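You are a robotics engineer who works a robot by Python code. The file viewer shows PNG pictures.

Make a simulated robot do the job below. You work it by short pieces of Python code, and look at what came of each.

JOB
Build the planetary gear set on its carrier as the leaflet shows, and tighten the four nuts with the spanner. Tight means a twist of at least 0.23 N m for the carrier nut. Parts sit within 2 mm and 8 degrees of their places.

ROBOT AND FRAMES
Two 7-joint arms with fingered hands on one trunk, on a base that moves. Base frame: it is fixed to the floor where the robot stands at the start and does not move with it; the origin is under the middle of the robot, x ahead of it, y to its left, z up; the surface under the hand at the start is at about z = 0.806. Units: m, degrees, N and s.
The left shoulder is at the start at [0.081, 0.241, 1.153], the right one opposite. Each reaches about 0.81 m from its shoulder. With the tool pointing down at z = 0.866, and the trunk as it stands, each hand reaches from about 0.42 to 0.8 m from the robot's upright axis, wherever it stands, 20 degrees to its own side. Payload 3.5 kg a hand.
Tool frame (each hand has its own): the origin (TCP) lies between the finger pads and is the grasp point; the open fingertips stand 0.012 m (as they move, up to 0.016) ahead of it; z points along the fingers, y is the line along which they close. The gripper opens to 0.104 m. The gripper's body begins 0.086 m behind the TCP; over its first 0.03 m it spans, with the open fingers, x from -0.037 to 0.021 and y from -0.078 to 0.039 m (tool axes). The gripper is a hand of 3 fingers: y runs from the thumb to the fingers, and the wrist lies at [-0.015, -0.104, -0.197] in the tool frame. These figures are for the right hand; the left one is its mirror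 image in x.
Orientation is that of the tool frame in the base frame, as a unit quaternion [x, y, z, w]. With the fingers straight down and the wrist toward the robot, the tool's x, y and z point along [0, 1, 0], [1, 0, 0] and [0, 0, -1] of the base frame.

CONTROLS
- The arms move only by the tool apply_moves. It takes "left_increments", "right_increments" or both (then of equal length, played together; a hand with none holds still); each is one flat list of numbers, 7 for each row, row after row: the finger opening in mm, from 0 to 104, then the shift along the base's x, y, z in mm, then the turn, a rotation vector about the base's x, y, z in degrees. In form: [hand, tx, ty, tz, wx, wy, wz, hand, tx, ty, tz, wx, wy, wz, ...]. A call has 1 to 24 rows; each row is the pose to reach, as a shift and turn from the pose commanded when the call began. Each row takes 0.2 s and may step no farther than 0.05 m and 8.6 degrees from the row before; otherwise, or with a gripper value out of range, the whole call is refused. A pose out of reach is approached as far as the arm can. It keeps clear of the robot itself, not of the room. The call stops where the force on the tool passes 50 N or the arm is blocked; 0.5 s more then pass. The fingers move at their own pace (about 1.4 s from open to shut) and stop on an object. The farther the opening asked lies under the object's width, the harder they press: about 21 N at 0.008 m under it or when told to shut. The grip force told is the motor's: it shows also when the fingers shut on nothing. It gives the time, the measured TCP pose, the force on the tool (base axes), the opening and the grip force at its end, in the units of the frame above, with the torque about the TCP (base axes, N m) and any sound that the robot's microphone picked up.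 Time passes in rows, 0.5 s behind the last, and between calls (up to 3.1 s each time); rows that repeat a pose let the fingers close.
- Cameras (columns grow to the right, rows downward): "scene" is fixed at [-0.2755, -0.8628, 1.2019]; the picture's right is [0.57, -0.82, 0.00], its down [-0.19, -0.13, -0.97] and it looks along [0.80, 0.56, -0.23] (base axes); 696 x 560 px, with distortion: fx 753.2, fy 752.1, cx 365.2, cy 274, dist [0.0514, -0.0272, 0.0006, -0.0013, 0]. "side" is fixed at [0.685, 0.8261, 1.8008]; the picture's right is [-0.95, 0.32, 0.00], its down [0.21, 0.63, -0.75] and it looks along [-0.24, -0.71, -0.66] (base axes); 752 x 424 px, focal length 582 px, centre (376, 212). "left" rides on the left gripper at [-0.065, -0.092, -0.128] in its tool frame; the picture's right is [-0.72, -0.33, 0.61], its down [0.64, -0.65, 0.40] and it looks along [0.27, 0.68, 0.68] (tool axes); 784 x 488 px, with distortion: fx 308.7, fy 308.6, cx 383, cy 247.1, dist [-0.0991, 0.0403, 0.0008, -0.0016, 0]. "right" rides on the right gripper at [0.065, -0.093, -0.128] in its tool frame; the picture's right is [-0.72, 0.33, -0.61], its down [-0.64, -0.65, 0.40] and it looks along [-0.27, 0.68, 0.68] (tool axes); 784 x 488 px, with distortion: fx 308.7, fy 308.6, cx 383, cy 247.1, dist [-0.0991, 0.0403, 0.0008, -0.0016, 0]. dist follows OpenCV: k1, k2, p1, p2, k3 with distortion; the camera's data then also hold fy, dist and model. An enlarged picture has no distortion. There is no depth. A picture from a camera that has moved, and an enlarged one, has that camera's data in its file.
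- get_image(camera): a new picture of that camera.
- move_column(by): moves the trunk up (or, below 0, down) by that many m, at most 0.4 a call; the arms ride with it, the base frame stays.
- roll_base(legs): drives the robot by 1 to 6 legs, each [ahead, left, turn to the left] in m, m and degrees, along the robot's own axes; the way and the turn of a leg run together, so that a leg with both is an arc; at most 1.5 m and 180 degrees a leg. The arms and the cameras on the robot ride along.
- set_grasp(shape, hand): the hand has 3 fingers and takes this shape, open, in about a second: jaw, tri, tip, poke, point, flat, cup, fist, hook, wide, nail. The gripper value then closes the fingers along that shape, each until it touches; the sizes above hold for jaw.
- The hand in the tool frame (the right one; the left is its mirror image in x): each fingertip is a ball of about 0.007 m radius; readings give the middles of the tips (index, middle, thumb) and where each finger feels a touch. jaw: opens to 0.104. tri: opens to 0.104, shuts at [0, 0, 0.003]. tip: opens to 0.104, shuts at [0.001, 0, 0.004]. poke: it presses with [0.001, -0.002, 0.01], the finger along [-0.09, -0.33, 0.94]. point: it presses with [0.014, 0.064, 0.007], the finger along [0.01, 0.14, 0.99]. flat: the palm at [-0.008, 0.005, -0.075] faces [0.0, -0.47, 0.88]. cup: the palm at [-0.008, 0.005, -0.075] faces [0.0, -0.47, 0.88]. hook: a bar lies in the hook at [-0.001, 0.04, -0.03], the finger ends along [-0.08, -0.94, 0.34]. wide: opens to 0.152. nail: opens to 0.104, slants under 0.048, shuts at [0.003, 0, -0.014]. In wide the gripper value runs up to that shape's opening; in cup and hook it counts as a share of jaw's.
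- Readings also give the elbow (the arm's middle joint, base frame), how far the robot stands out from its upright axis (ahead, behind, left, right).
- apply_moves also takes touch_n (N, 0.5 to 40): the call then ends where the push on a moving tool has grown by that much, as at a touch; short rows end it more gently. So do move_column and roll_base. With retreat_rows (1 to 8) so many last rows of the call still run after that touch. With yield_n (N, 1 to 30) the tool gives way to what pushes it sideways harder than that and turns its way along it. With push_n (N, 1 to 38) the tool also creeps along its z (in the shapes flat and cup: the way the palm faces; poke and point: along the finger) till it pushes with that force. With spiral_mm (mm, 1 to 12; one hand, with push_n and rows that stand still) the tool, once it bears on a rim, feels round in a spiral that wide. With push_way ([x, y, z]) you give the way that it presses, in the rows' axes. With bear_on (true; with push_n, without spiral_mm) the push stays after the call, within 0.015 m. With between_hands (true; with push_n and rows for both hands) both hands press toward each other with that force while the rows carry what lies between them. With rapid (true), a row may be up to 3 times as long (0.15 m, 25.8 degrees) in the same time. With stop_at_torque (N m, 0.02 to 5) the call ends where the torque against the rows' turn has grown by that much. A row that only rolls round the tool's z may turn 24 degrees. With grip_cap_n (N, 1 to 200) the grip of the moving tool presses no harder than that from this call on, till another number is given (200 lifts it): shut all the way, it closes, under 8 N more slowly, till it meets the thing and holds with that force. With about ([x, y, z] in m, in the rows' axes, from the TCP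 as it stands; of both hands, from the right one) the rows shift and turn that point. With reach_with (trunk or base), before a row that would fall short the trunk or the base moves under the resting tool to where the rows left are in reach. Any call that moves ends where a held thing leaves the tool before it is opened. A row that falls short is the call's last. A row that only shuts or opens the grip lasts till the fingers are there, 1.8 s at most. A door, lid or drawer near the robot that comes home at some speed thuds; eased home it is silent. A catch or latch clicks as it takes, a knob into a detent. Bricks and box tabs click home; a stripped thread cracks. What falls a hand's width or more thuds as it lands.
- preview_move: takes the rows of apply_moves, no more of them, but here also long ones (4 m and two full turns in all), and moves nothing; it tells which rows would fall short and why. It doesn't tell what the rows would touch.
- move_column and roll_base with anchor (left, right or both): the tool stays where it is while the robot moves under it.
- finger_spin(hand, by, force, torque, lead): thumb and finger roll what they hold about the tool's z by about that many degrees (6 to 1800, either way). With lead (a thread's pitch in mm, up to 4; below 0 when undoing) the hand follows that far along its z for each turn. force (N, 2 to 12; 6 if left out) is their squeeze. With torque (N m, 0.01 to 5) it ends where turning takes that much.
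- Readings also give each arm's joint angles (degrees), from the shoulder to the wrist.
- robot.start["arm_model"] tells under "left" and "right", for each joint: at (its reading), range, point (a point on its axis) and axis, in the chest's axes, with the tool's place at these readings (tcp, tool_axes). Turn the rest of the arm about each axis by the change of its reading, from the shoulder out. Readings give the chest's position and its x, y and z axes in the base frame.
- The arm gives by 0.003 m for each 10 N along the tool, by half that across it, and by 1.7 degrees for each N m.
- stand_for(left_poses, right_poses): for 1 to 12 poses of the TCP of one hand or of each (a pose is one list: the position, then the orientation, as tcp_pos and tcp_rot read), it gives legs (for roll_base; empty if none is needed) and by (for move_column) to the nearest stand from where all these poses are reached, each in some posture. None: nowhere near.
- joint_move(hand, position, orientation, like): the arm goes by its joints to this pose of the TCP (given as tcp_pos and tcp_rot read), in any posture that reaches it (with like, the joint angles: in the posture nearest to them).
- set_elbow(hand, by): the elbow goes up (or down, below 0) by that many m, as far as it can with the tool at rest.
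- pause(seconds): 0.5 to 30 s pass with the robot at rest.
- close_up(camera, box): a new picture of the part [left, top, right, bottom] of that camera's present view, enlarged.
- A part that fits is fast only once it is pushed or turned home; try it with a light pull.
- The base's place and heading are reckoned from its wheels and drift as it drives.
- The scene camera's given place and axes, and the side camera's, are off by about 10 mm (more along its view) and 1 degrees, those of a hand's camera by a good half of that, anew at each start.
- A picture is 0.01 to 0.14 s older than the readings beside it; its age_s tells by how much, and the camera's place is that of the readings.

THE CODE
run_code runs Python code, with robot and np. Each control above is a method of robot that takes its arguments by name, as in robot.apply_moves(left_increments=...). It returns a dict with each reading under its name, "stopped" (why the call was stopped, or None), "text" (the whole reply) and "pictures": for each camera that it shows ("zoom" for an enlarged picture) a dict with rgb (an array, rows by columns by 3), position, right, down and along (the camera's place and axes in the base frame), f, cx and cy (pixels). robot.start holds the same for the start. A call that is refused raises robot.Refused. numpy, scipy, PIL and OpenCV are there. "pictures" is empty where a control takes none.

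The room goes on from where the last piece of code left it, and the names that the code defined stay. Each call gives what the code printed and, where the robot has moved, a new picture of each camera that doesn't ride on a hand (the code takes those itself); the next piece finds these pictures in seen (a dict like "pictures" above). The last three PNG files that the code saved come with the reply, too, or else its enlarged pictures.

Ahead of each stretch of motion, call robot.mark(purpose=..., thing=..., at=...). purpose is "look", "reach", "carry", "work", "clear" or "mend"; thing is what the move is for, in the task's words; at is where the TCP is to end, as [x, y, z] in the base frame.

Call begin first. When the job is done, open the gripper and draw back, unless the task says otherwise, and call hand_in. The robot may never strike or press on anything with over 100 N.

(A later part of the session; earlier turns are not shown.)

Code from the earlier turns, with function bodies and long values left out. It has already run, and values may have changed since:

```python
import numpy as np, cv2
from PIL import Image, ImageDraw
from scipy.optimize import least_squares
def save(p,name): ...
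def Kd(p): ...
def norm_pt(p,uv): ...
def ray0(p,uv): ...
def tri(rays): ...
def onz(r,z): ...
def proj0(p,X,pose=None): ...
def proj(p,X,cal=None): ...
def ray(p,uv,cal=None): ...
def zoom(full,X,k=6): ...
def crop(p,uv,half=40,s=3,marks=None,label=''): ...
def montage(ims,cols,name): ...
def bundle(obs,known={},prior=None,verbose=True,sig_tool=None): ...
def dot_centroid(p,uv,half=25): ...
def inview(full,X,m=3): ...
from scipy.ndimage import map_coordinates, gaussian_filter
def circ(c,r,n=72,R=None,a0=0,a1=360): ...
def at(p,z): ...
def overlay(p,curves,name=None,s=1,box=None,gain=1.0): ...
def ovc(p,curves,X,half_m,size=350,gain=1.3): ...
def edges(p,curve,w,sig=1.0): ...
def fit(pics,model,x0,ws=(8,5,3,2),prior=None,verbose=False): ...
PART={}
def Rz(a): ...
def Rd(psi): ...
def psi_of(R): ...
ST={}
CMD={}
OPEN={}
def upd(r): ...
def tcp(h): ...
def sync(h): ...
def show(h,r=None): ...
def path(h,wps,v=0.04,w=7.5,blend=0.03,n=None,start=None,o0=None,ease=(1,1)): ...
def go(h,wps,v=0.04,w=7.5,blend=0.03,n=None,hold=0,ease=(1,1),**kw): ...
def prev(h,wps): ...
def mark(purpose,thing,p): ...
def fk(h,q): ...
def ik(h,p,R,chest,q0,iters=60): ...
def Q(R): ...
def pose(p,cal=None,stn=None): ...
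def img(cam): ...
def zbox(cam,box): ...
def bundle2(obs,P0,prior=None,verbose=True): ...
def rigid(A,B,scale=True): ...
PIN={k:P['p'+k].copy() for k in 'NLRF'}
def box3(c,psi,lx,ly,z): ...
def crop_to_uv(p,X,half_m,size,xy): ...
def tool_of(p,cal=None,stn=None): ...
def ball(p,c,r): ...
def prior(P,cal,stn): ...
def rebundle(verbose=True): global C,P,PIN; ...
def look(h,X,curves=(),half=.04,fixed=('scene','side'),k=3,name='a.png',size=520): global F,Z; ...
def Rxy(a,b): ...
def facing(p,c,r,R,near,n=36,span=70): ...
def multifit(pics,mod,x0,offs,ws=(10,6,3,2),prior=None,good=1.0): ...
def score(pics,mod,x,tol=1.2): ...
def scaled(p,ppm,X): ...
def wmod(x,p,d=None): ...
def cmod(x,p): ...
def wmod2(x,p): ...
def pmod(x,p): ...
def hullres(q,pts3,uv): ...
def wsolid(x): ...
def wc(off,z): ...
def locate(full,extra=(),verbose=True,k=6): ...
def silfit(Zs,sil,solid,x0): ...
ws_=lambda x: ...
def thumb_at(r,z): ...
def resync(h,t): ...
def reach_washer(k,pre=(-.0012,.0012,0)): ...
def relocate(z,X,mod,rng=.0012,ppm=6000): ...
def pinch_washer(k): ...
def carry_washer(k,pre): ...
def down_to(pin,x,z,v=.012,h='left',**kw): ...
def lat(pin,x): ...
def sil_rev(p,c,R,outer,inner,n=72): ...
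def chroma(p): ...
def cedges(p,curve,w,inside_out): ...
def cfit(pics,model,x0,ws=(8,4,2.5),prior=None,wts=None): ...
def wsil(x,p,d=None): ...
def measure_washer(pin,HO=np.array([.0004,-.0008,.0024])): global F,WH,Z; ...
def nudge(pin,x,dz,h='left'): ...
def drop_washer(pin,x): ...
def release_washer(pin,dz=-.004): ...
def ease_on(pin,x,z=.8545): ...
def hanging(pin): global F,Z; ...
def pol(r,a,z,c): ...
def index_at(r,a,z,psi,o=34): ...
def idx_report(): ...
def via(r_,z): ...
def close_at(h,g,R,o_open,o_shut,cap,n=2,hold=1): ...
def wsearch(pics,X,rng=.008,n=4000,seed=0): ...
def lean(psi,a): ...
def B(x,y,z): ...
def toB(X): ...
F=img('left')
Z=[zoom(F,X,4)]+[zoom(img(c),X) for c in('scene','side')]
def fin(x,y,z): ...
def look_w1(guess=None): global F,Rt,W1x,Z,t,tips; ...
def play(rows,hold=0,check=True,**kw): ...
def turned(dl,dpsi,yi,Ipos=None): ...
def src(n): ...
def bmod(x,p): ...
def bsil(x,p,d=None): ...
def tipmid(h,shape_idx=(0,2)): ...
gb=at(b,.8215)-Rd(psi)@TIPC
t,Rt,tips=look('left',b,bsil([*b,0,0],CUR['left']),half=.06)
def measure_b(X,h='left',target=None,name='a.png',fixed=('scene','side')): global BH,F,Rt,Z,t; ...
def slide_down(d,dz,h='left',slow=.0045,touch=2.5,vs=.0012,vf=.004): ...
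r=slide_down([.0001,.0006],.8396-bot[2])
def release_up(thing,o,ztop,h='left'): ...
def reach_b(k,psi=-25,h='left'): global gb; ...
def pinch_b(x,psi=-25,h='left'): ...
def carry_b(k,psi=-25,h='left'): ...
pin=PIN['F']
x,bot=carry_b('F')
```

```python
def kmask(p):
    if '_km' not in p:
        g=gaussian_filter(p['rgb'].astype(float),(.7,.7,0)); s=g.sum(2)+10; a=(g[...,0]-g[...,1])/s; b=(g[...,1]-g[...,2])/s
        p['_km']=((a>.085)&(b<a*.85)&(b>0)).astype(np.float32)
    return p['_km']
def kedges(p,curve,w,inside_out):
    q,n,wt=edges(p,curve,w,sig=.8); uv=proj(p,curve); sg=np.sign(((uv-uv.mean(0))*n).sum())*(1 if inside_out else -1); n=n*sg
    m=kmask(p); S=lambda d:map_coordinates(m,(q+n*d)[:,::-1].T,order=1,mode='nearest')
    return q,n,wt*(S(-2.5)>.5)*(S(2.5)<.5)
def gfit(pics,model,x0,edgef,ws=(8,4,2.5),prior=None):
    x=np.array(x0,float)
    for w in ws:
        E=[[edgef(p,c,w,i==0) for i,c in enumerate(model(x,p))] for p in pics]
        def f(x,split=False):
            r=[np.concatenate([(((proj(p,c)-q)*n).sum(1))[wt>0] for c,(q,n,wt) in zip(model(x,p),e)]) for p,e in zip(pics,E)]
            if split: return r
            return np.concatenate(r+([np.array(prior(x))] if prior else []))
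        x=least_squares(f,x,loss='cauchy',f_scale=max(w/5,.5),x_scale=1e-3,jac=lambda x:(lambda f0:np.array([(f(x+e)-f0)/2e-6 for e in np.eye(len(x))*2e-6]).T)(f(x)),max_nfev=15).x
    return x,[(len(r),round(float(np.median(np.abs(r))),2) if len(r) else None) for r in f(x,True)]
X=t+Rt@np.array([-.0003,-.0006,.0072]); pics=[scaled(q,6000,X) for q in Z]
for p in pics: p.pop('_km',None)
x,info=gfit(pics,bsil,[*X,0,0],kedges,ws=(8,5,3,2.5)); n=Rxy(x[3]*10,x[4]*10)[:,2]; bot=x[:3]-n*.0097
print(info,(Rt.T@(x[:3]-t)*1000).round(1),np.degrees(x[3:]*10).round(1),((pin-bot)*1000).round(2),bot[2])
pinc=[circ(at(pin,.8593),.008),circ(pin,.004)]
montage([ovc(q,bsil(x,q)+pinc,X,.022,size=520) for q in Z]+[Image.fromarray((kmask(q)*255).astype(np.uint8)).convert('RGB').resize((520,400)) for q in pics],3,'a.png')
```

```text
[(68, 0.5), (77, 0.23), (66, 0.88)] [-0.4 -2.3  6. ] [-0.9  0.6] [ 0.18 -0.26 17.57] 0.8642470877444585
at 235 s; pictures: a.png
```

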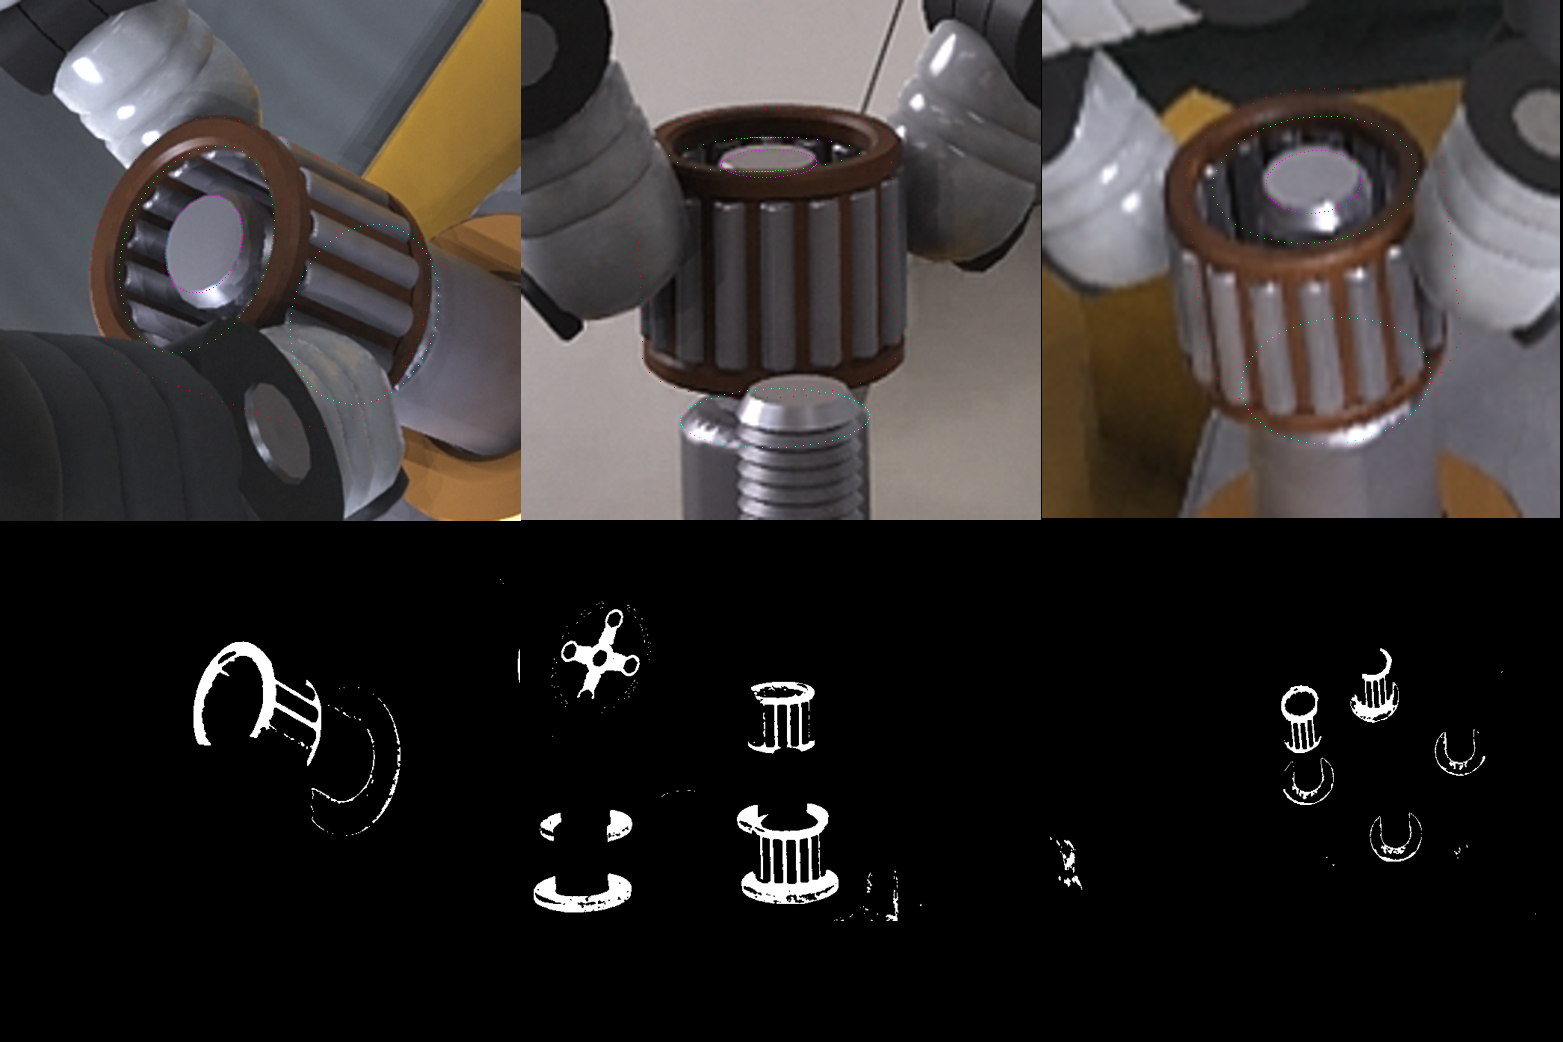

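```python
def view_fit(p,X,sil,edgef,rng=.002,axis=np.array([0,0,1.]),tilt=True):
    o,Rc=pose(p); d=(X-o)/np.linalg.norm(X-o); a=np.cross(d,[0,0,1.]); a/=np.linalg.norm(a); b=np.cross(d,a)
    tv=np.array([d[0],d[1]])/np.hypot(d[0],d[1])
    full=lambda x:[*(X+a*x[0]+b*x[1]),*(tv*x[2])]
    mod=lambda x,p:sil(full(x),p); best=None
    for u,v in[(0,0)]+[(rng*np.cos(k),rng*np.sin(k)) for k in np.arange(6)*np.pi/3]:
        x,info=gfit([p],mod,[u,v,0],edgef,ws=(5,3),prior=lambda x:[x[2]*10/(.04 if tilt else .001)])
        sc=0
        for i,c in enumerate(mod(x,p)):
            q,n,wt=edgef(p,c,3,i==0); sc+=((np.abs(((proj(p,c)-q)*n).sum(1))<1)&(wt>0)).sum()
        if best is None or sc>best[0]: best=(sc,x)
    sc,x=best; Xc=np.array(full(x)[:3]); return sc,(o,(Xc-o)/np.linalg.norm(Xc-o)),tv,x[2]*10,full(x)
def multi_view(pics,X,sil,edgef,rng=.002,minsc=25):
    V=[view_fit(p,X,sil,edgef,rng) for p in pics]; ok=[v for v in V if v[0]>=minsc]
    c,res=tri([v[1] for v in ok]); A=np.array([v[2] for v in ok]+[[.3,0],[0,.3]]); tl=np.linalg.lstsq(A,np.r_[[v[3] for v in ok],0,0],rcond=None)[0]
    print(' views',[v[0] for v in V],'ray miss',(res*1000).round(2),'tilts',[round(np.degrees(v[3]),1) for v in V])
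    return np.r_[c,tl/10],V
import time; t0=time.time()
x,V=multi_view(pics,X,bsil,kedges); n=Rxy(x[3]*10,x[4]*10)[:,2]; bot=x[:3]-n*.0097
print(time.time()-t0,(Rt.T@(x[:3]-t)*1000).round(1),np.degrees(x[3:]*10).round(1),((pin-bot)*1000).round(2),bot[2])
montage([ovc(q,bsil(x,q)+pinc,X,.022,size=520) for q in Z],3,'a.png')
```

```text
views [np.int64(50), np.int64(68), np.int64(80)] ray miss [0.51 0.47 0.42] tilts [np.float64(-1.1), np.float64(-0.0), np.float64(-0.2)]
2.290523052215576 [ 0.4 -1.3  6.5] [-0.9  0.5] [-1.13 -0.51 18.12] 0.8636902265225433
at 235 s; pictures: a.png
```

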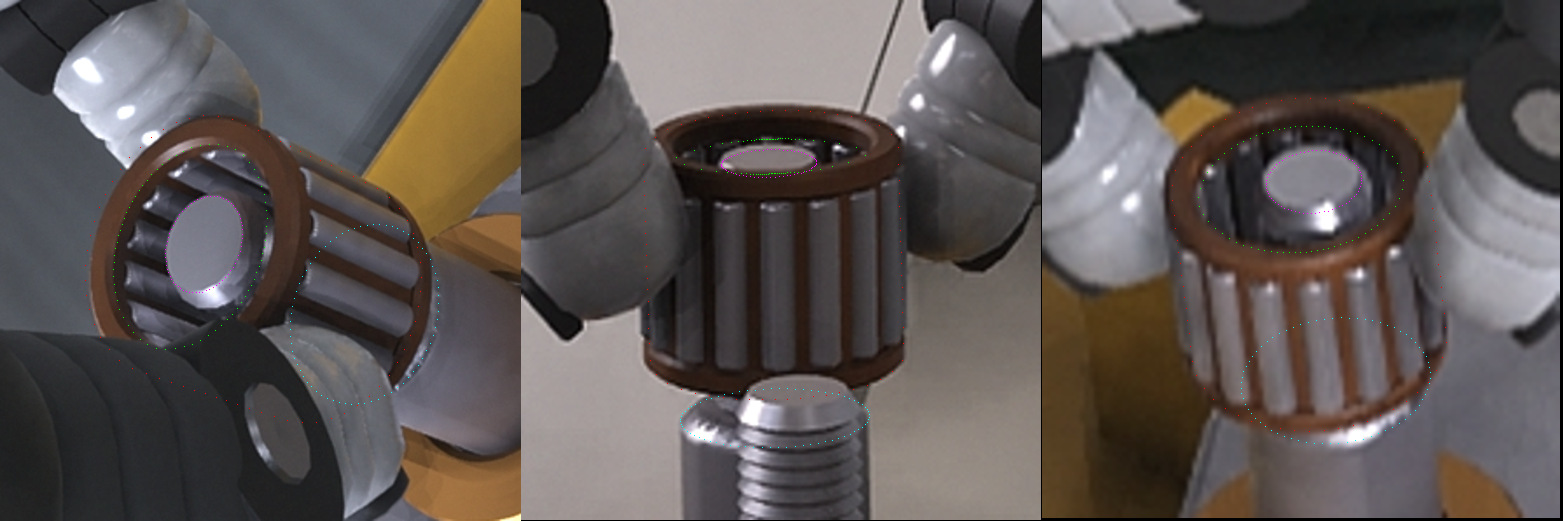

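```python
c2,_=tri([v[1] for v in V[1:]]); print('fixed only',((pin-c2)*1000).round(2))
def measure_b(X,h='left',target=None,name='a.png',fixed=('scene','side')):
    global Z,F,BH,t,Rt,V
    F=img(h); t,Rt=locate(F); X=t+Rt@X if np.linalg.norm(X)<.1 else np.array(X)
    Z=[zoom(F,X,4)]+[zoom(img(c),X) for c in fixed]; pics=[scaled(q,6000,X) for q in Z]
    x,V=multi_view(pics,X,bsil,kedges,rng=.0015); BH=Rt.T@(x[:3]-t); n=Rxy(x[3]*10,x[4]*10)[:,2]; bot=x[:3]-n*.0097
    print('in tool',(BH*1000).round(1),'tilt',np.degrees(x[3:]*10).round(1),'centre',x[:3].round(4),'bottom z %.4f'%bot[2])
    if target is not None: print('target minus bottom',((target-bot)*1000).round(2)[:2],'by tool',((target-t-Rt@[-.0002,-.0007,.008])*1000).round(2)[:2])
    tips=t+F['tips']@Rt.T
    montage([ovc(q,bsil(x,q)+[ball(q,t_,.007) for t_ in tips[[0,2]]],X,.03,size=450) for q in Z],3,name); resync(h,t); return x,bot
def slide_down(d,dz,h='left',slow=(.002,.0075),touch=2.5,vs=.0013,vf=.0045):
    d=np.array([d[0],d[1],0]); zs=[-slow[0]]
    while zs[-1]>dz+1e-6: zs.append(max(dz,zs[-1]-(vs if zs[-1]>-slow[1] else vf)))
    return play({h:np.array([[OPEN[h],*((d+[0,0,z])*1000),0,0,0] for z in zs])},touch_n=touch)
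r=slide_down([-.0015,-.0003],.8396-.8640,slow=(.0012,.0065)); print(r.get('left_touch'))
t,Rt,tips=look('left',at(pin,.85),[circ(at(pin,.8586),.01075)],half=.03,size=450); resync('left',t)
```

```text
fixed only [-1.57 -1.17  8.15]
t=237.0 left tcp [ 0.5445 -0.2157  0.8565] psi -25.2 err [0.2 0.3 1. ] [-0.2  0.  -0.2] F [0.5, 0.2, 0.7] T [-0.01, -0.02, 0.01] open 0.0197 grip 4.6 | stopped: None
[[-0.0011, 0.0101, 0.0041], None, [0.0001, -0.0124, 0.0032]]
loc ['dL_fr', 'dR_fl', 'N', 'L', 'R', 'F'] maxres 1.3 stn [ 0.5 -0.1 -1.6] [ 0.02 -0.09 -0.  ] tool [ 0.5443 -0.2162  0.8557] minus cmd [ 0.  -0.2  0.2] [-0.07  0.03 -0.22]
at 237 s; pictures: scene, side, a.png
```

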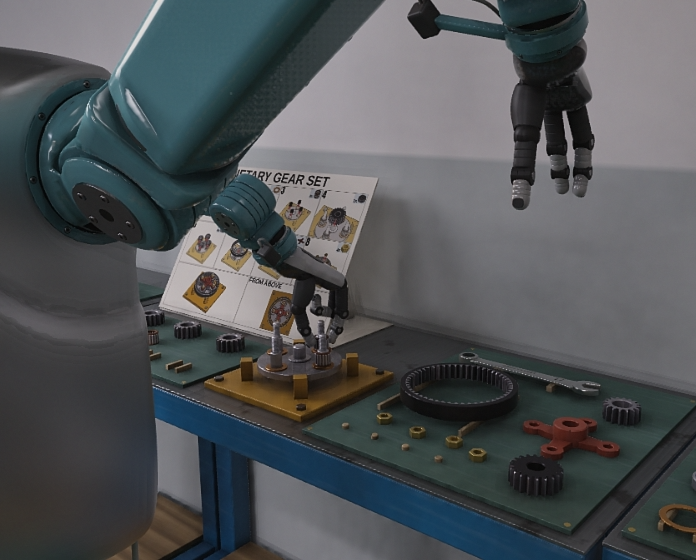

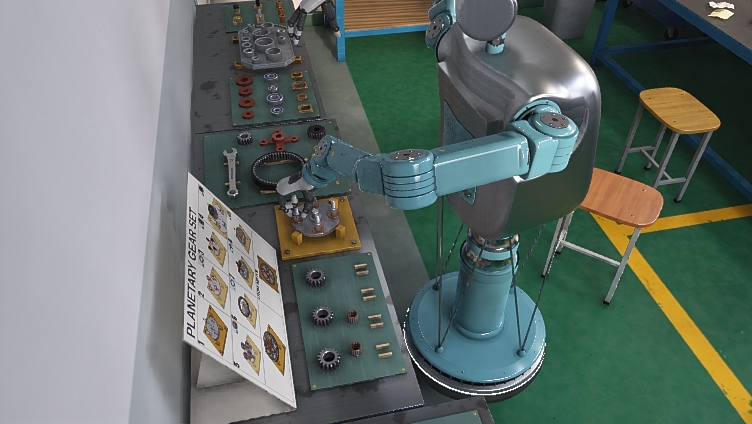

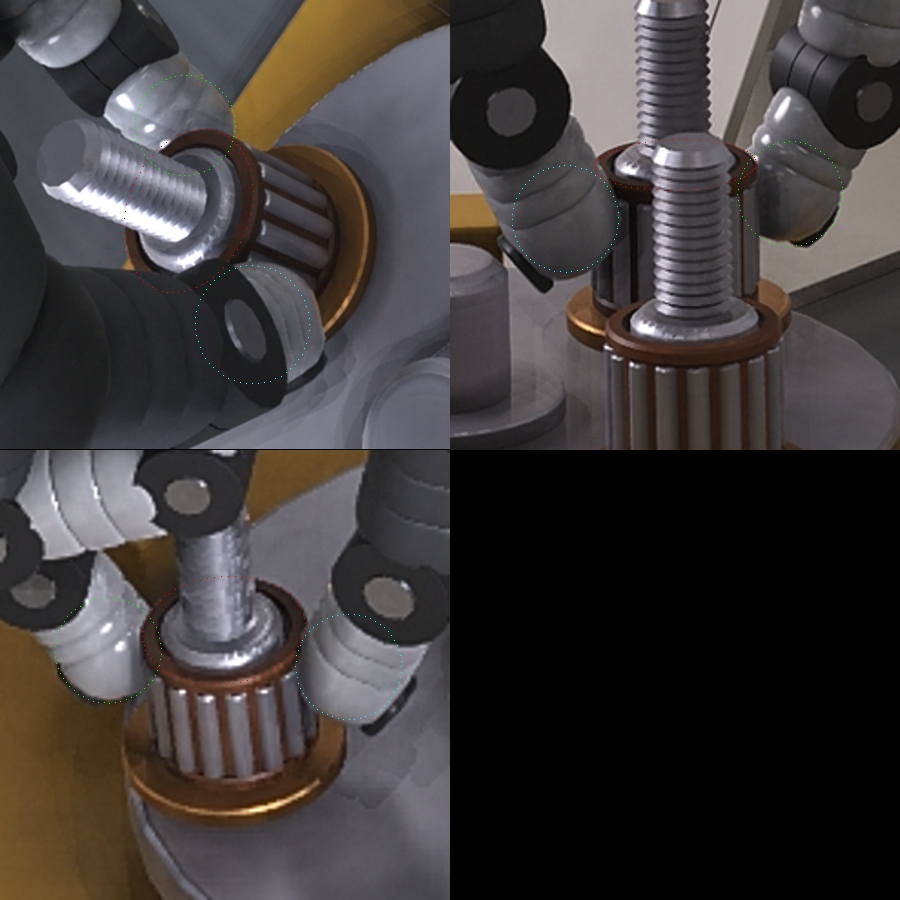

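```python
release_up('needle bearing',36,.915)
x,bot=reach_b('b3')
```

```text
t=238.5 left tcp [ 0.5445 -0.2156  0.8565] psi -25.2 err [0.2 0.6 0.8] [-0.2  0.  -0.2] F [0.4, -0.1, -0.2] T [-0.02, -0.03, 0.03] open 0.0365 grip 0.1 | stopped: None
t=241.7 left tcp [0.4917 0.0933 0.8258] psi -25.2 err [-0.8  0.4  0.8] [-0.1  0.1 -0.2] F [0.4, -0.4, 0.1] T [0.0, 0.01, 0.02] open 0.0365 grip 0.0 | stopped: None
loc ['dL_nr', 'dL_fr', 'dL_fl'] maxres 0.4 stn [-0.2  0.5  0.1] [0.06 0.09 0.05] tool [0.4901 0.0934 0.8255] minus cmd [-2.3  0.5  0.5] [-0.05  0.12 -0.2 ]
 views [np.int64(61), np.int64(75), np.int64(64)] ray miss [0.3  0.36 0.59] tilts [np.float64(-1.2), np.float64(0.2), np.float64(-3.3)]
in tool [-0.   1.3  9.3] tilt [-1.9  2.9] centre [0.4913 0.0928 0.8162] bottom z 0.8065
at 242 s; pictures: scene, side, a.png
```

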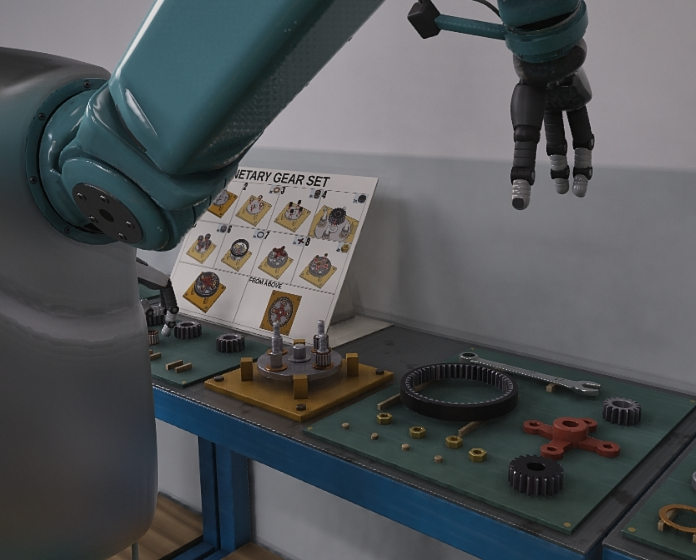

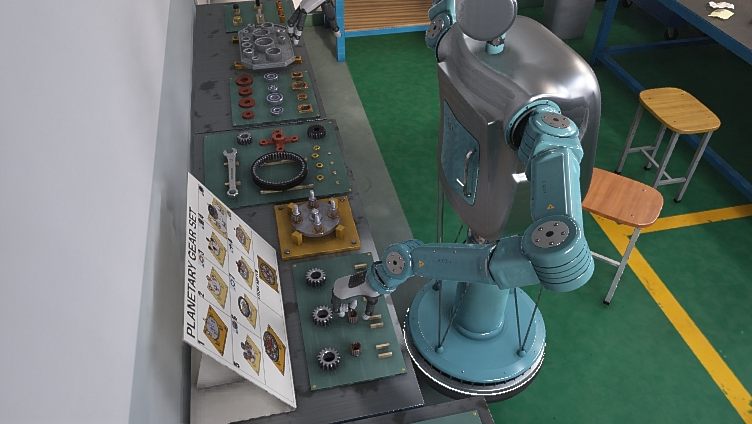

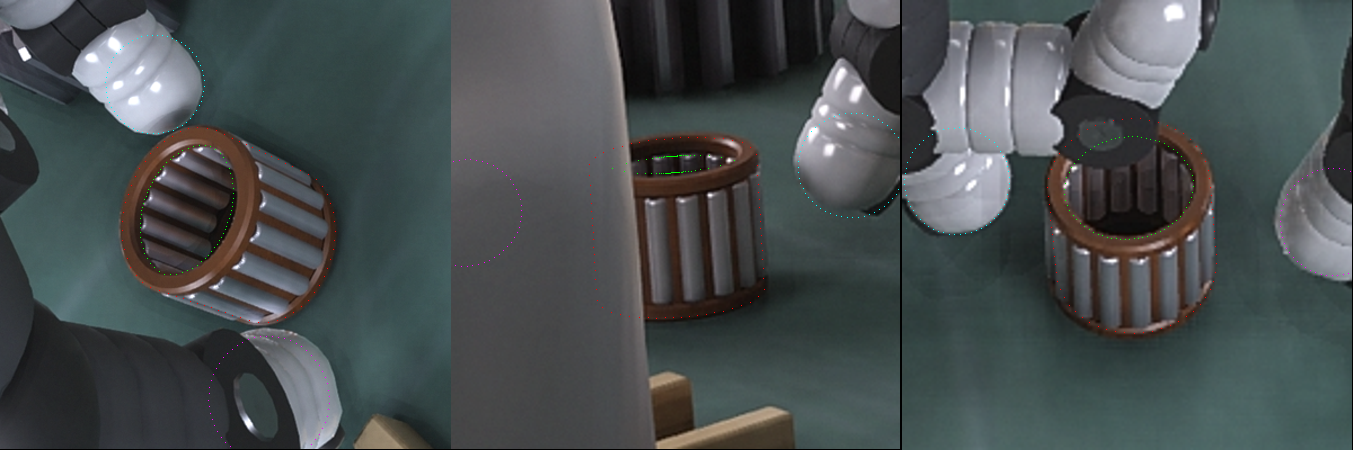

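```python
def pinch_b(x,psi=-25,h='left'):
    global t,Rt,BH
    g=at(x,.8215)-Rd(psi)@np.array([-.0003,-.0008,.0035]); print('corr',((g-CMD[h][0])*1000).round(1))
    rows=path(h,[(g,psi,OPEN[h])],n=1); rows=np.vstack([rows,rows[-1:]]); rows[-1,0]=12
    r=play({h:rows},hold=1,grip_cap_n=5); print(ST[h+'_fingertips'],r.get(h+'_touch'))
    F=img(h); t,Rt=locate(F); resync(h,t); BH=np.array([-.0002,-.0007,t[2]-.8162])
    to=r.get(h+'_touch'); assert to[0] and to[2] and .017<ST[h+'_opening']<.022 and abs(to[0][0]+to[2][0])<.004
pinch_b(PART['b3'])
pin=PIN['N']; x,bot=carry_b('N')
```

```text
corr [ 2.3 -0.5 -0.5]
t=243.4 left tcp [0.4935 0.091  0.8252] psi -25.2 err [ 1.  -1.9  0.2] [-0.2  0.  -0.2] F [-0.7, -0.3, 0.0] T [0.0, 0.02, -0.02] open 0.0185 grip 5.2 | stopped: None
[[0.0003, 0.0146, 0.0049], [0.0088, -0.004, -0.0543], [0.0001, -0.0175, 0.003]] [[0.0006, 0.0101, 0.0039], None, [0.0001, -0.0126, 0.0032]]
loc ['dL_nr', 'dL_fr', 'dL_fl'] maxres 0.3 stn [-0.3 -0.5 -0.2] [ 0.04  0.   -0.03] tool [0.4931 0.0925 0.8257] minus cmd [ 0.6 -0.4  0.7] [-0.11  0.18 -0.23]
t=247.7 left tcp [ 0.4559 -0.2076  0.8784] psi -25.1 err [ 1.   0.2 -3. ] [-0.2  0.  -0.1] F [0.5, -0.4, 0.0] T [-0.01, -0.02, 0.0] open 0.0186 grip 4.6 | stopped: None
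[[-0.0001, 0.0096, 0.0035], None, [-0.0002, -0.0132, 0.0028]]
loc ['dR_nl', 'N', 'R'] maxres 1.1 stn [ 1.1 -0.3  0.4] [-0.11  0.14  0.11] tool [ 0.4558 -0.208   0.8787] minus cmd [ 0.9 -0.2 -2.7] [-0.14  0.21 -0.07]
 views [np.int64(45), np.int64(45), np.int64(84)] ray miss [0.13 0.05 0.09] tilts [np.float64(-0.0), np.float64(0.2), np.float64(0.1)]
in tool [ 0.2 -1.6  8.5] tilt [ 0.1 -0.1] centre [ 0.4544 -0.2071  0.8702] bottom z 0.8605
target minus bottom [-0.37 -0.46] by tool [-1.    0.34]
at 248 s; pictures: scene, side, a.png
```

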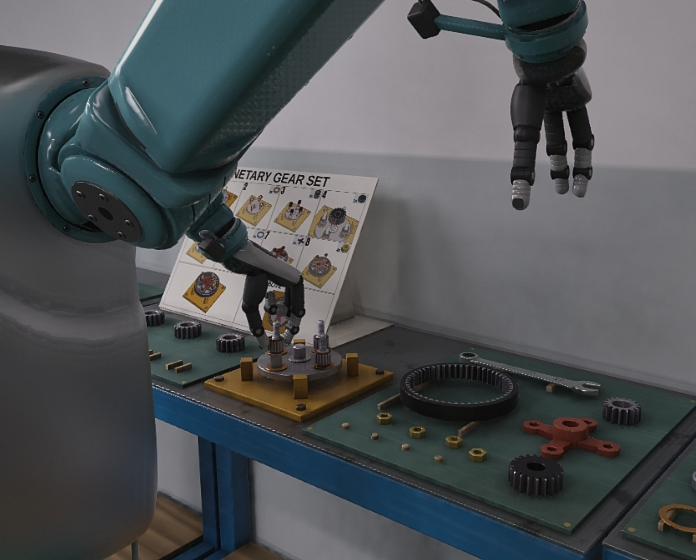

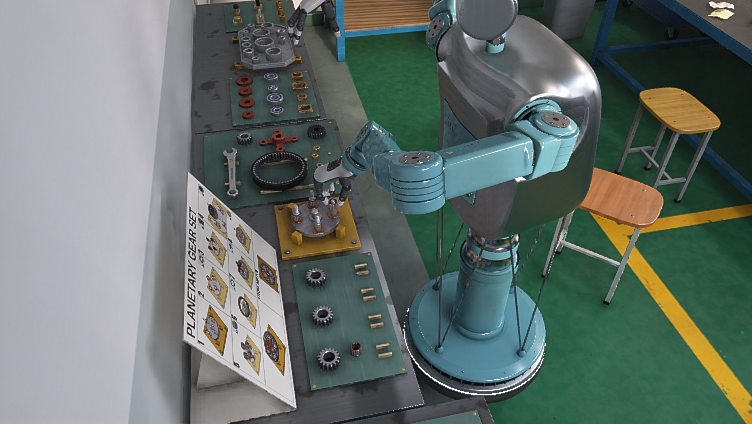

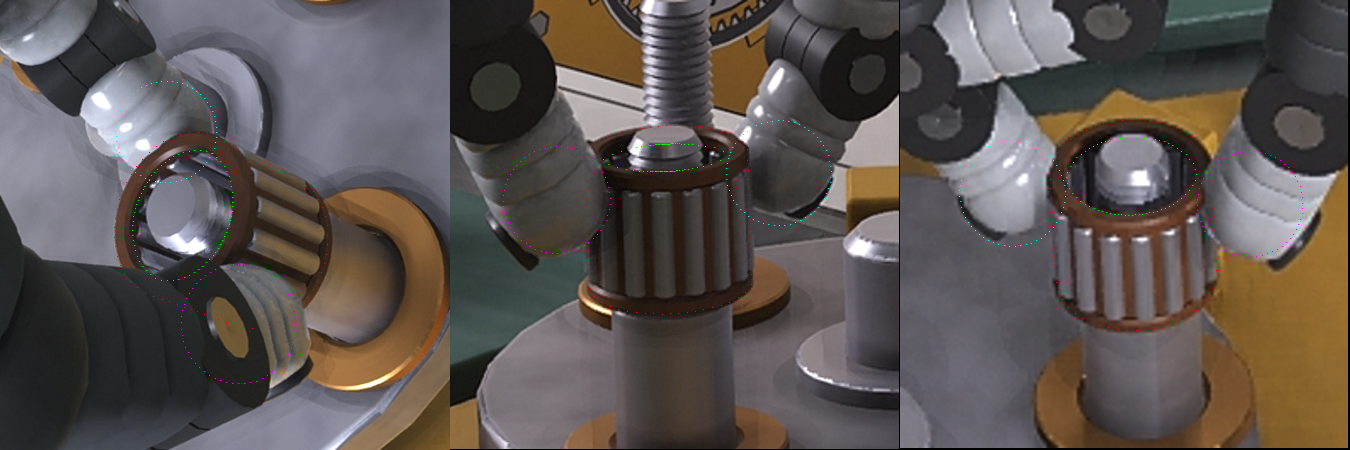

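```python
r=slide_down([-.0005,-.0003],.8396-bot[2],slow=(.0002,.003)); print(r.get('left_touch'))
t,Rt,tips=look('left',at(pin,.85),[circ(at(pin,.8586),.01075)],half=.03,size=450); resync('left',t)
```

```text
t=249.8 left tcp [ 0.4562 -0.2076  0.8598] psi -25.2 err [0.9 0.7 2. ] [-0.2  0.  -0.2] F [-0.9, 0.3, -0.3] T [0.01, -0.01, -0.04] open 0.0186 grip 5.2 | stopped: None
[[0.0001, 0.0096, 0.0034], None, [0.0001, -0.0119, 0.003]]
loc ['dL_fr', 'dR_nl', 'N', 'R'] maxres 2.2 stn [-0.7 -0.7 -2. ] [-0.08  0.02  0.08] tool [ 0.4554 -0.2084  0.8579] minus cmd [ 0.2 -0.1  0.1] [-0.14  0.07 -0.16]
at 250 s; pictures: scene, side, a.png
```

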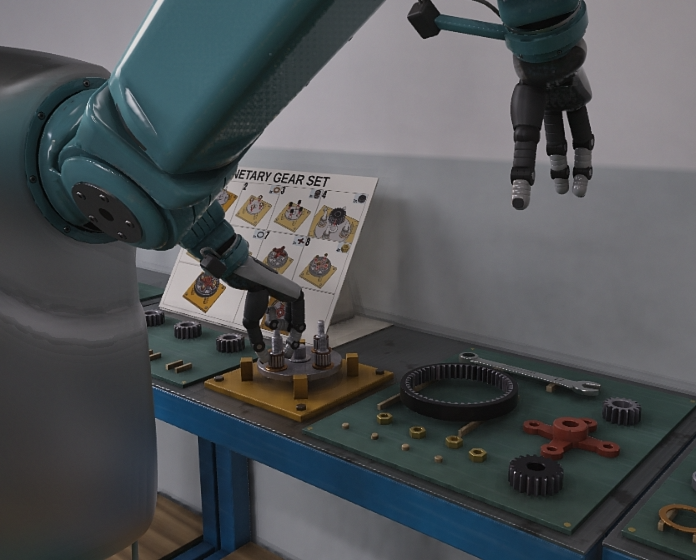

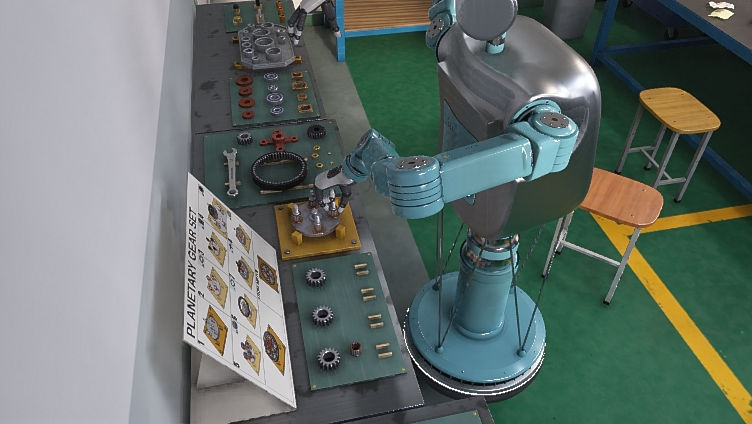

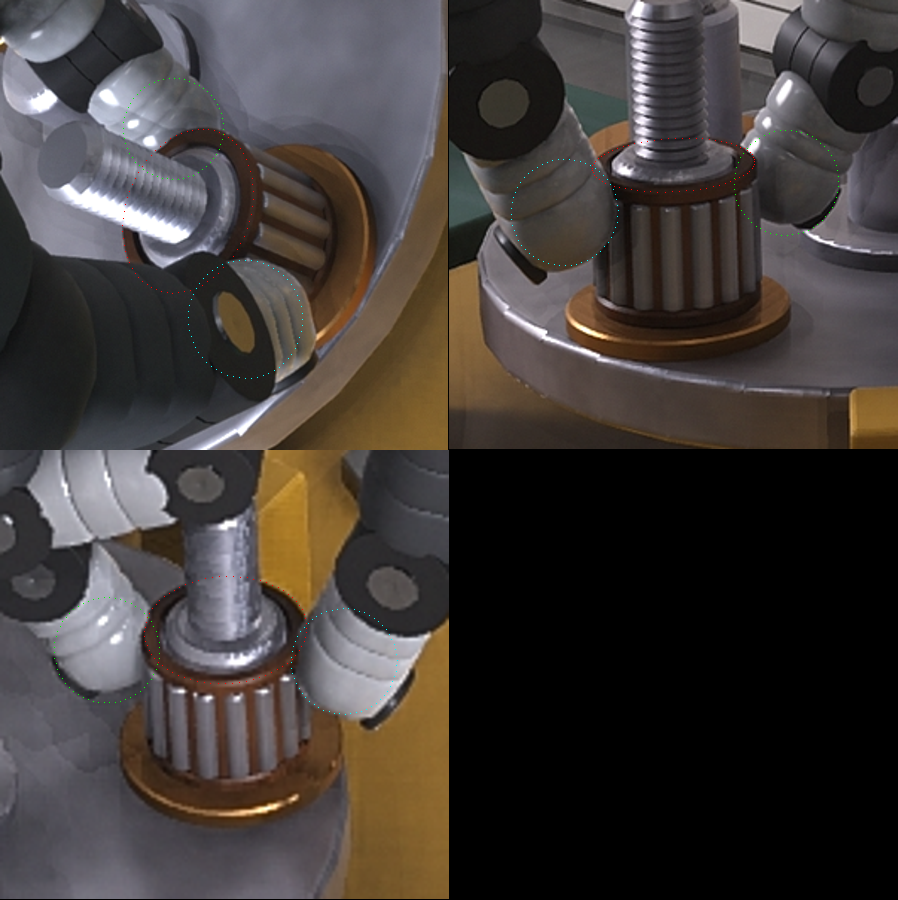

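```python
release_up('needle bearing',36,.915)
x,bot=reach_b('b4')
```

```text
t=251.1 left tcp [ 0.4563 -0.2076  0.8602] psi -25.2 err [0.9 0.8 2.3] [-0.2  0.  -0.2] F [0.9, 0.7, -0.8] T [-0.01, 0.01, -0.01] open 0.0343 grip 0.2 | stopped: None
t=254.7 left tcp [0.5089 0.1741 0.8257] psi -25.2 err [0.1 1.5 0.7] [-0.1  0.1 -0.2] F [-0.8, 0.1, 0.5] T [-0.01, 0.0, 0.02] open 0.0347 grip 0.1 | stopped: None
loc [] maxres 0.0 stn [0. 0. 0.] [0. 0. 0.] tool [0.5072 0.1752 0.8248] minus cmd [-1.6  2.6 -0.2] [-0.12  0.19 -0.21]
 views [np.int64(63), np.int64(0), np.int64(58)] ray miss [0.29 0.29] tilts [np.float64(-1.3), np.float64(0.0), np.float64(-2.6)]
in tool [-1.9  0.8  8.9] tilt [-1.6  2.8] centre [0.5071 0.1731 0.8159] bottom z 0.8062
at 255 s; pictures: scene, side, a.png
```

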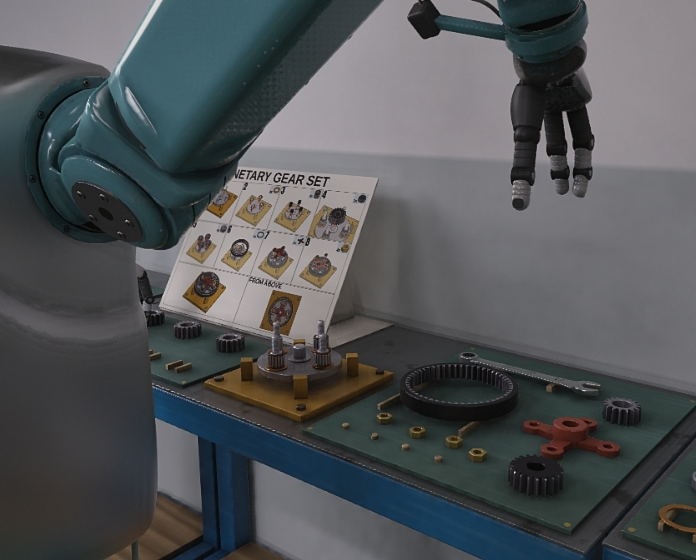

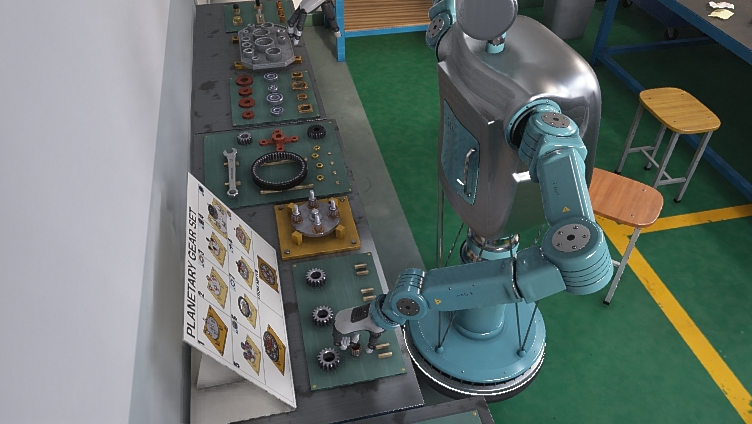

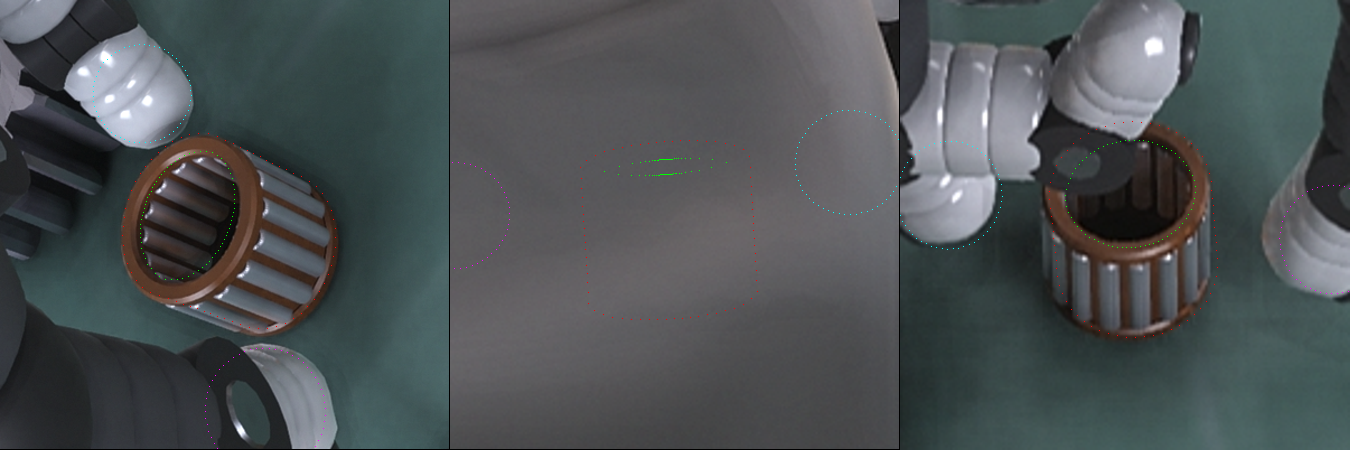

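```python
e=PART['b4']-onz(V[0][1],.8162); print('hand view offset',(e*1000).round(1)); resync('left',t+e)
def pinch_b(x,psi=-25,h='left',loc=True):
    global t,Rt,BH
    g=at(x,.8215)-Rd(psi)@np.array([-.0003,-.0008,.0035]); print('corr',((g-CMD[h][0])*1000).round(1))
    rows=path(h,[(g,psi,OPEN[h])],n=1); rows=np.vstack([rows,rows[-1:]]); rows[-1,0]=12
    r=play({h:rows},hold=1,grip_cap_n=5); print(ST[h+'_fingertips'],r.get(h+'_touch'))
    if loc: F=img(h); t,Rt=locate(F); resync(h,t)
    BH=np.array([-.0002,-.0009,CMD[h][0][2]-.8162-.001])
    to=r.get(h+'_touch'); assert to[0] and to[2] and .017<ST[h+'_opening']<.022 and abs(to[0][0]+to[2][0])<.004
pinch_b(PART['b4'],loc=False)
pin=PIN['L']; x,bot=carry_b('L')
```

```text
hand view offset [ 1.3 -0.6  0. ]
corr [ 0.2 -2.   0.2]
t=256.4 left tcp [0.5091 0.1716 0.8253] psi -25.2 err [ 0.3 -1.   0.3] [-0.2  0.  -0.2] F [0.0, -0.3, 0.5] T [-0.01, -0.01, -0.03] open 0.0184 grip 4.8 | stopped: None
[[-0.0004, 0.0164, 0.0047], [0.0075, -0.0031, -0.0534], [-0.0002, -0.0163, 0.0025]] [[0.0, 0.0108, 0.0036], None, [0.0007, -0.0114, 0.0034]]
t=260.9 left tcp [ 0.5054 -0.1688  0.8815] psi -25.2 err [ 1.7 -1.8  1.8] [-0.2  0.  -0.2] F [0.5, 0.6, 0.0] T [0.03, -0.01, 0.02] open 0.0184 grip 5.1 | stopped: None
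[[-0.0002, 0.0105, 0.0044], None, [0.0006, -0.0112, 0.0037]]
loc ['N', 'L', 'R', 'F'] maxres 0.9 stn [ 0.4 -0.9 -0.3] [-0.05 -0.08  0.04] tool [ 0.5049 -0.1695  0.8803] minus cmd [ 1.2 -2.5  0.6] [-0.07  0.09 -0.22]
 views [np.int64(40), np.int64(44), np.int64(70)] ray miss [0.17 0.17 0.12] tilts [np.float64(0.5), np.float64(2.2), np.float64(-1.6)]
in tool [ 1.5 -1.1  8.8] tilt [0.6 1.7] centre [ 0.5045 -0.1677  0.8715] bottom z 0.8618
target minus bottom [-1.37  0.76] by tool [-1.32  2.55]
at 261 s; pictures: scene, side, a.png
```

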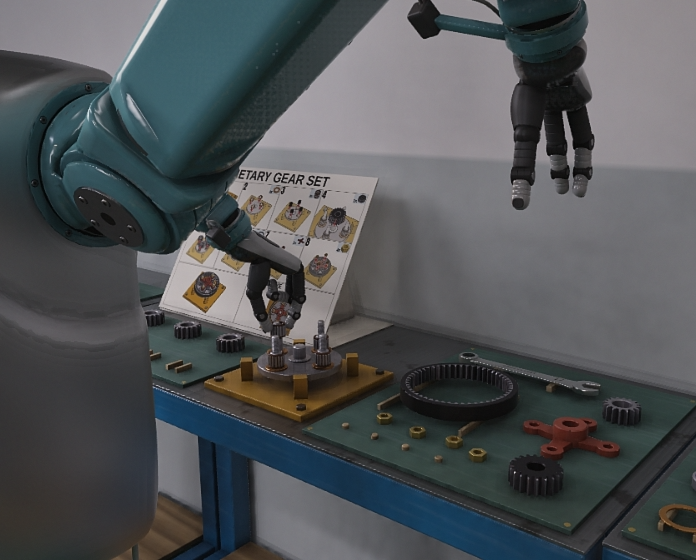

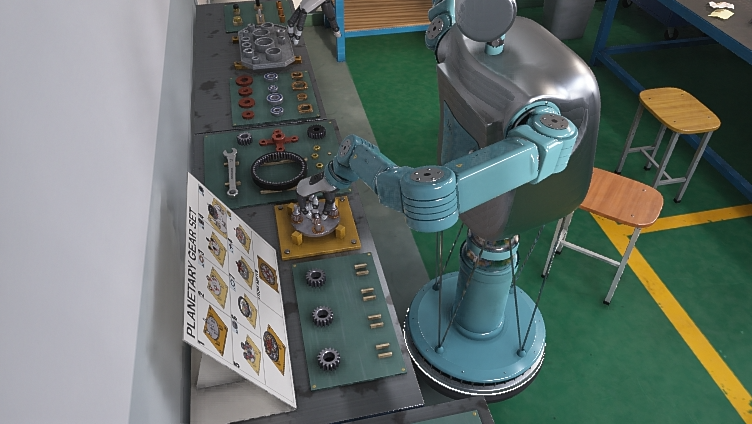

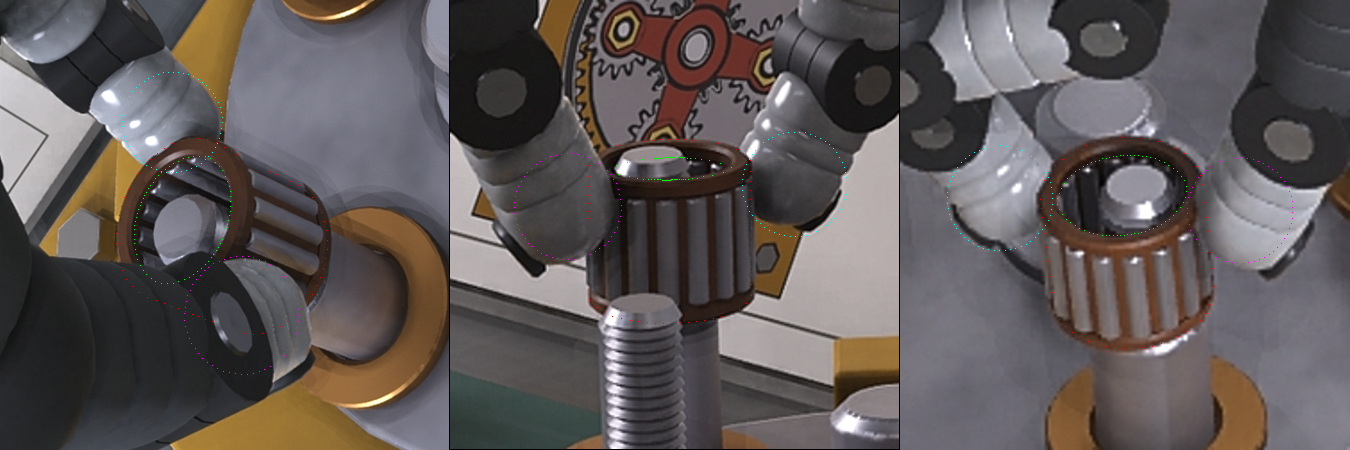

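```python
zs=np.array([.2,1.2,2.5,3.8,5.1,7,11,15.5,19.5,22.3]); ys=np.interp(zs,[0,3,8],[1.1,1.1,1.9])
r=play({'left':np.array([[OPEN['left'],-1.5,y,-z,0,0,0] for y,z in zip(ys,zs)])},touch_n=2.5); print(r.get('left_touch'))
t,Rt,tips=look('left',at(pin,.85),[circ(at(pin,.8586),.01075)],half=.03,size=450); resync('left',t)
```

```text
t=263.2 left tcp [ 0.5037 -0.1688  0.8602] psi -25.2 err [ 0.3 -1.2  2.2] [-0.2  0.  -0.2] F [-0.5, -0.5, 1.1] T [-0.04, -0.01, 0.05] open 0.0201 grip 5.3 | stopped: None
[[0.0001, 0.0101, 0.0035], None, [0.0, -0.0108, 0.0019]]
loc ['N', 'L', 'R', 'F'] maxres 0.6 stn [ 0.3 -0.7 -0.8] [-0.02  0.01  0.04] tool [ 0.503  -0.1678  0.8597] minus cmd [-0.4 -0.2  1.7] [-0.08  0.09 -0.2 ]
at 263 s; pictures: scene, side, a.png
```

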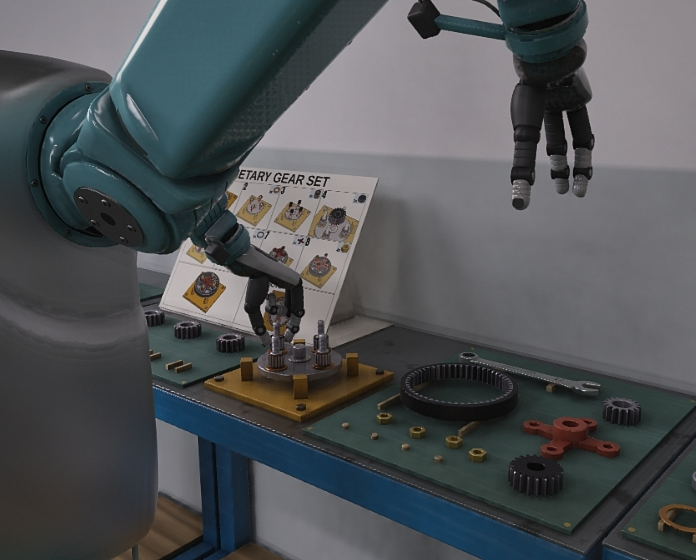

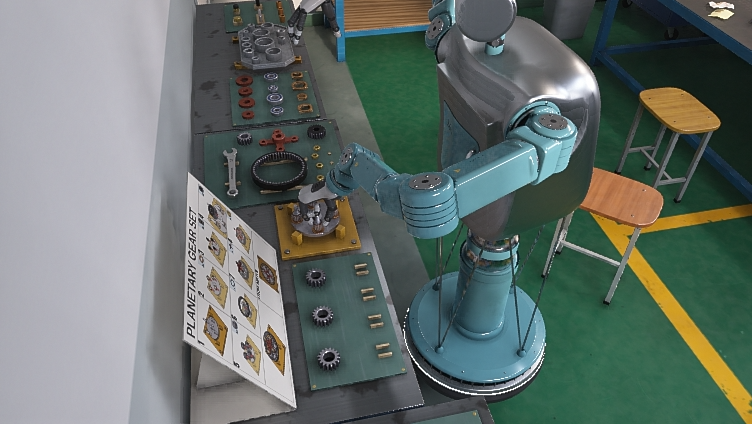

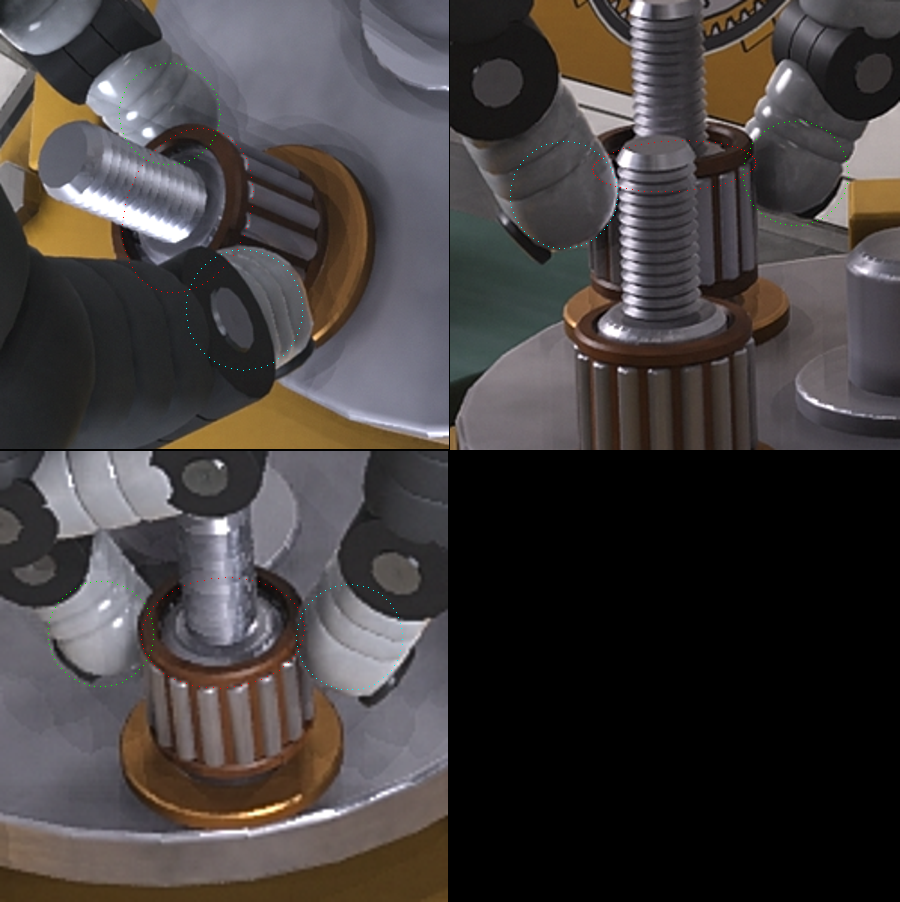

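```python
FS=img('side'); FC=img('scene'); FR=img('right'); tR,RtR=locate(FR)
SUN=np.array([.407,-.599,.826]); G4=np.array([.614,-.626,.826])
ims=[]
for X in(SUN,G4):
    for f in(FC,FS,FR):
        z=zoom(f,X); ims.append(ovc(z,[X[None]],X-[0,0,.008],.04,size=500,gain=1.6))
montage(ims,3,'a.png'); save(FR,'b.png')
```

```text
loc ['R', 'F'] maxres 0.5 stn [-0.1 -0.5 -0.5] [-0.04  0.01  0.08] tool [ 0.3873 -0.6055  1.1101] minus cmd [ 3.2  1.5 -0.7] [ 0.03 -0.07  0.31]
at 263 s; pictures: a.png, b.png
```

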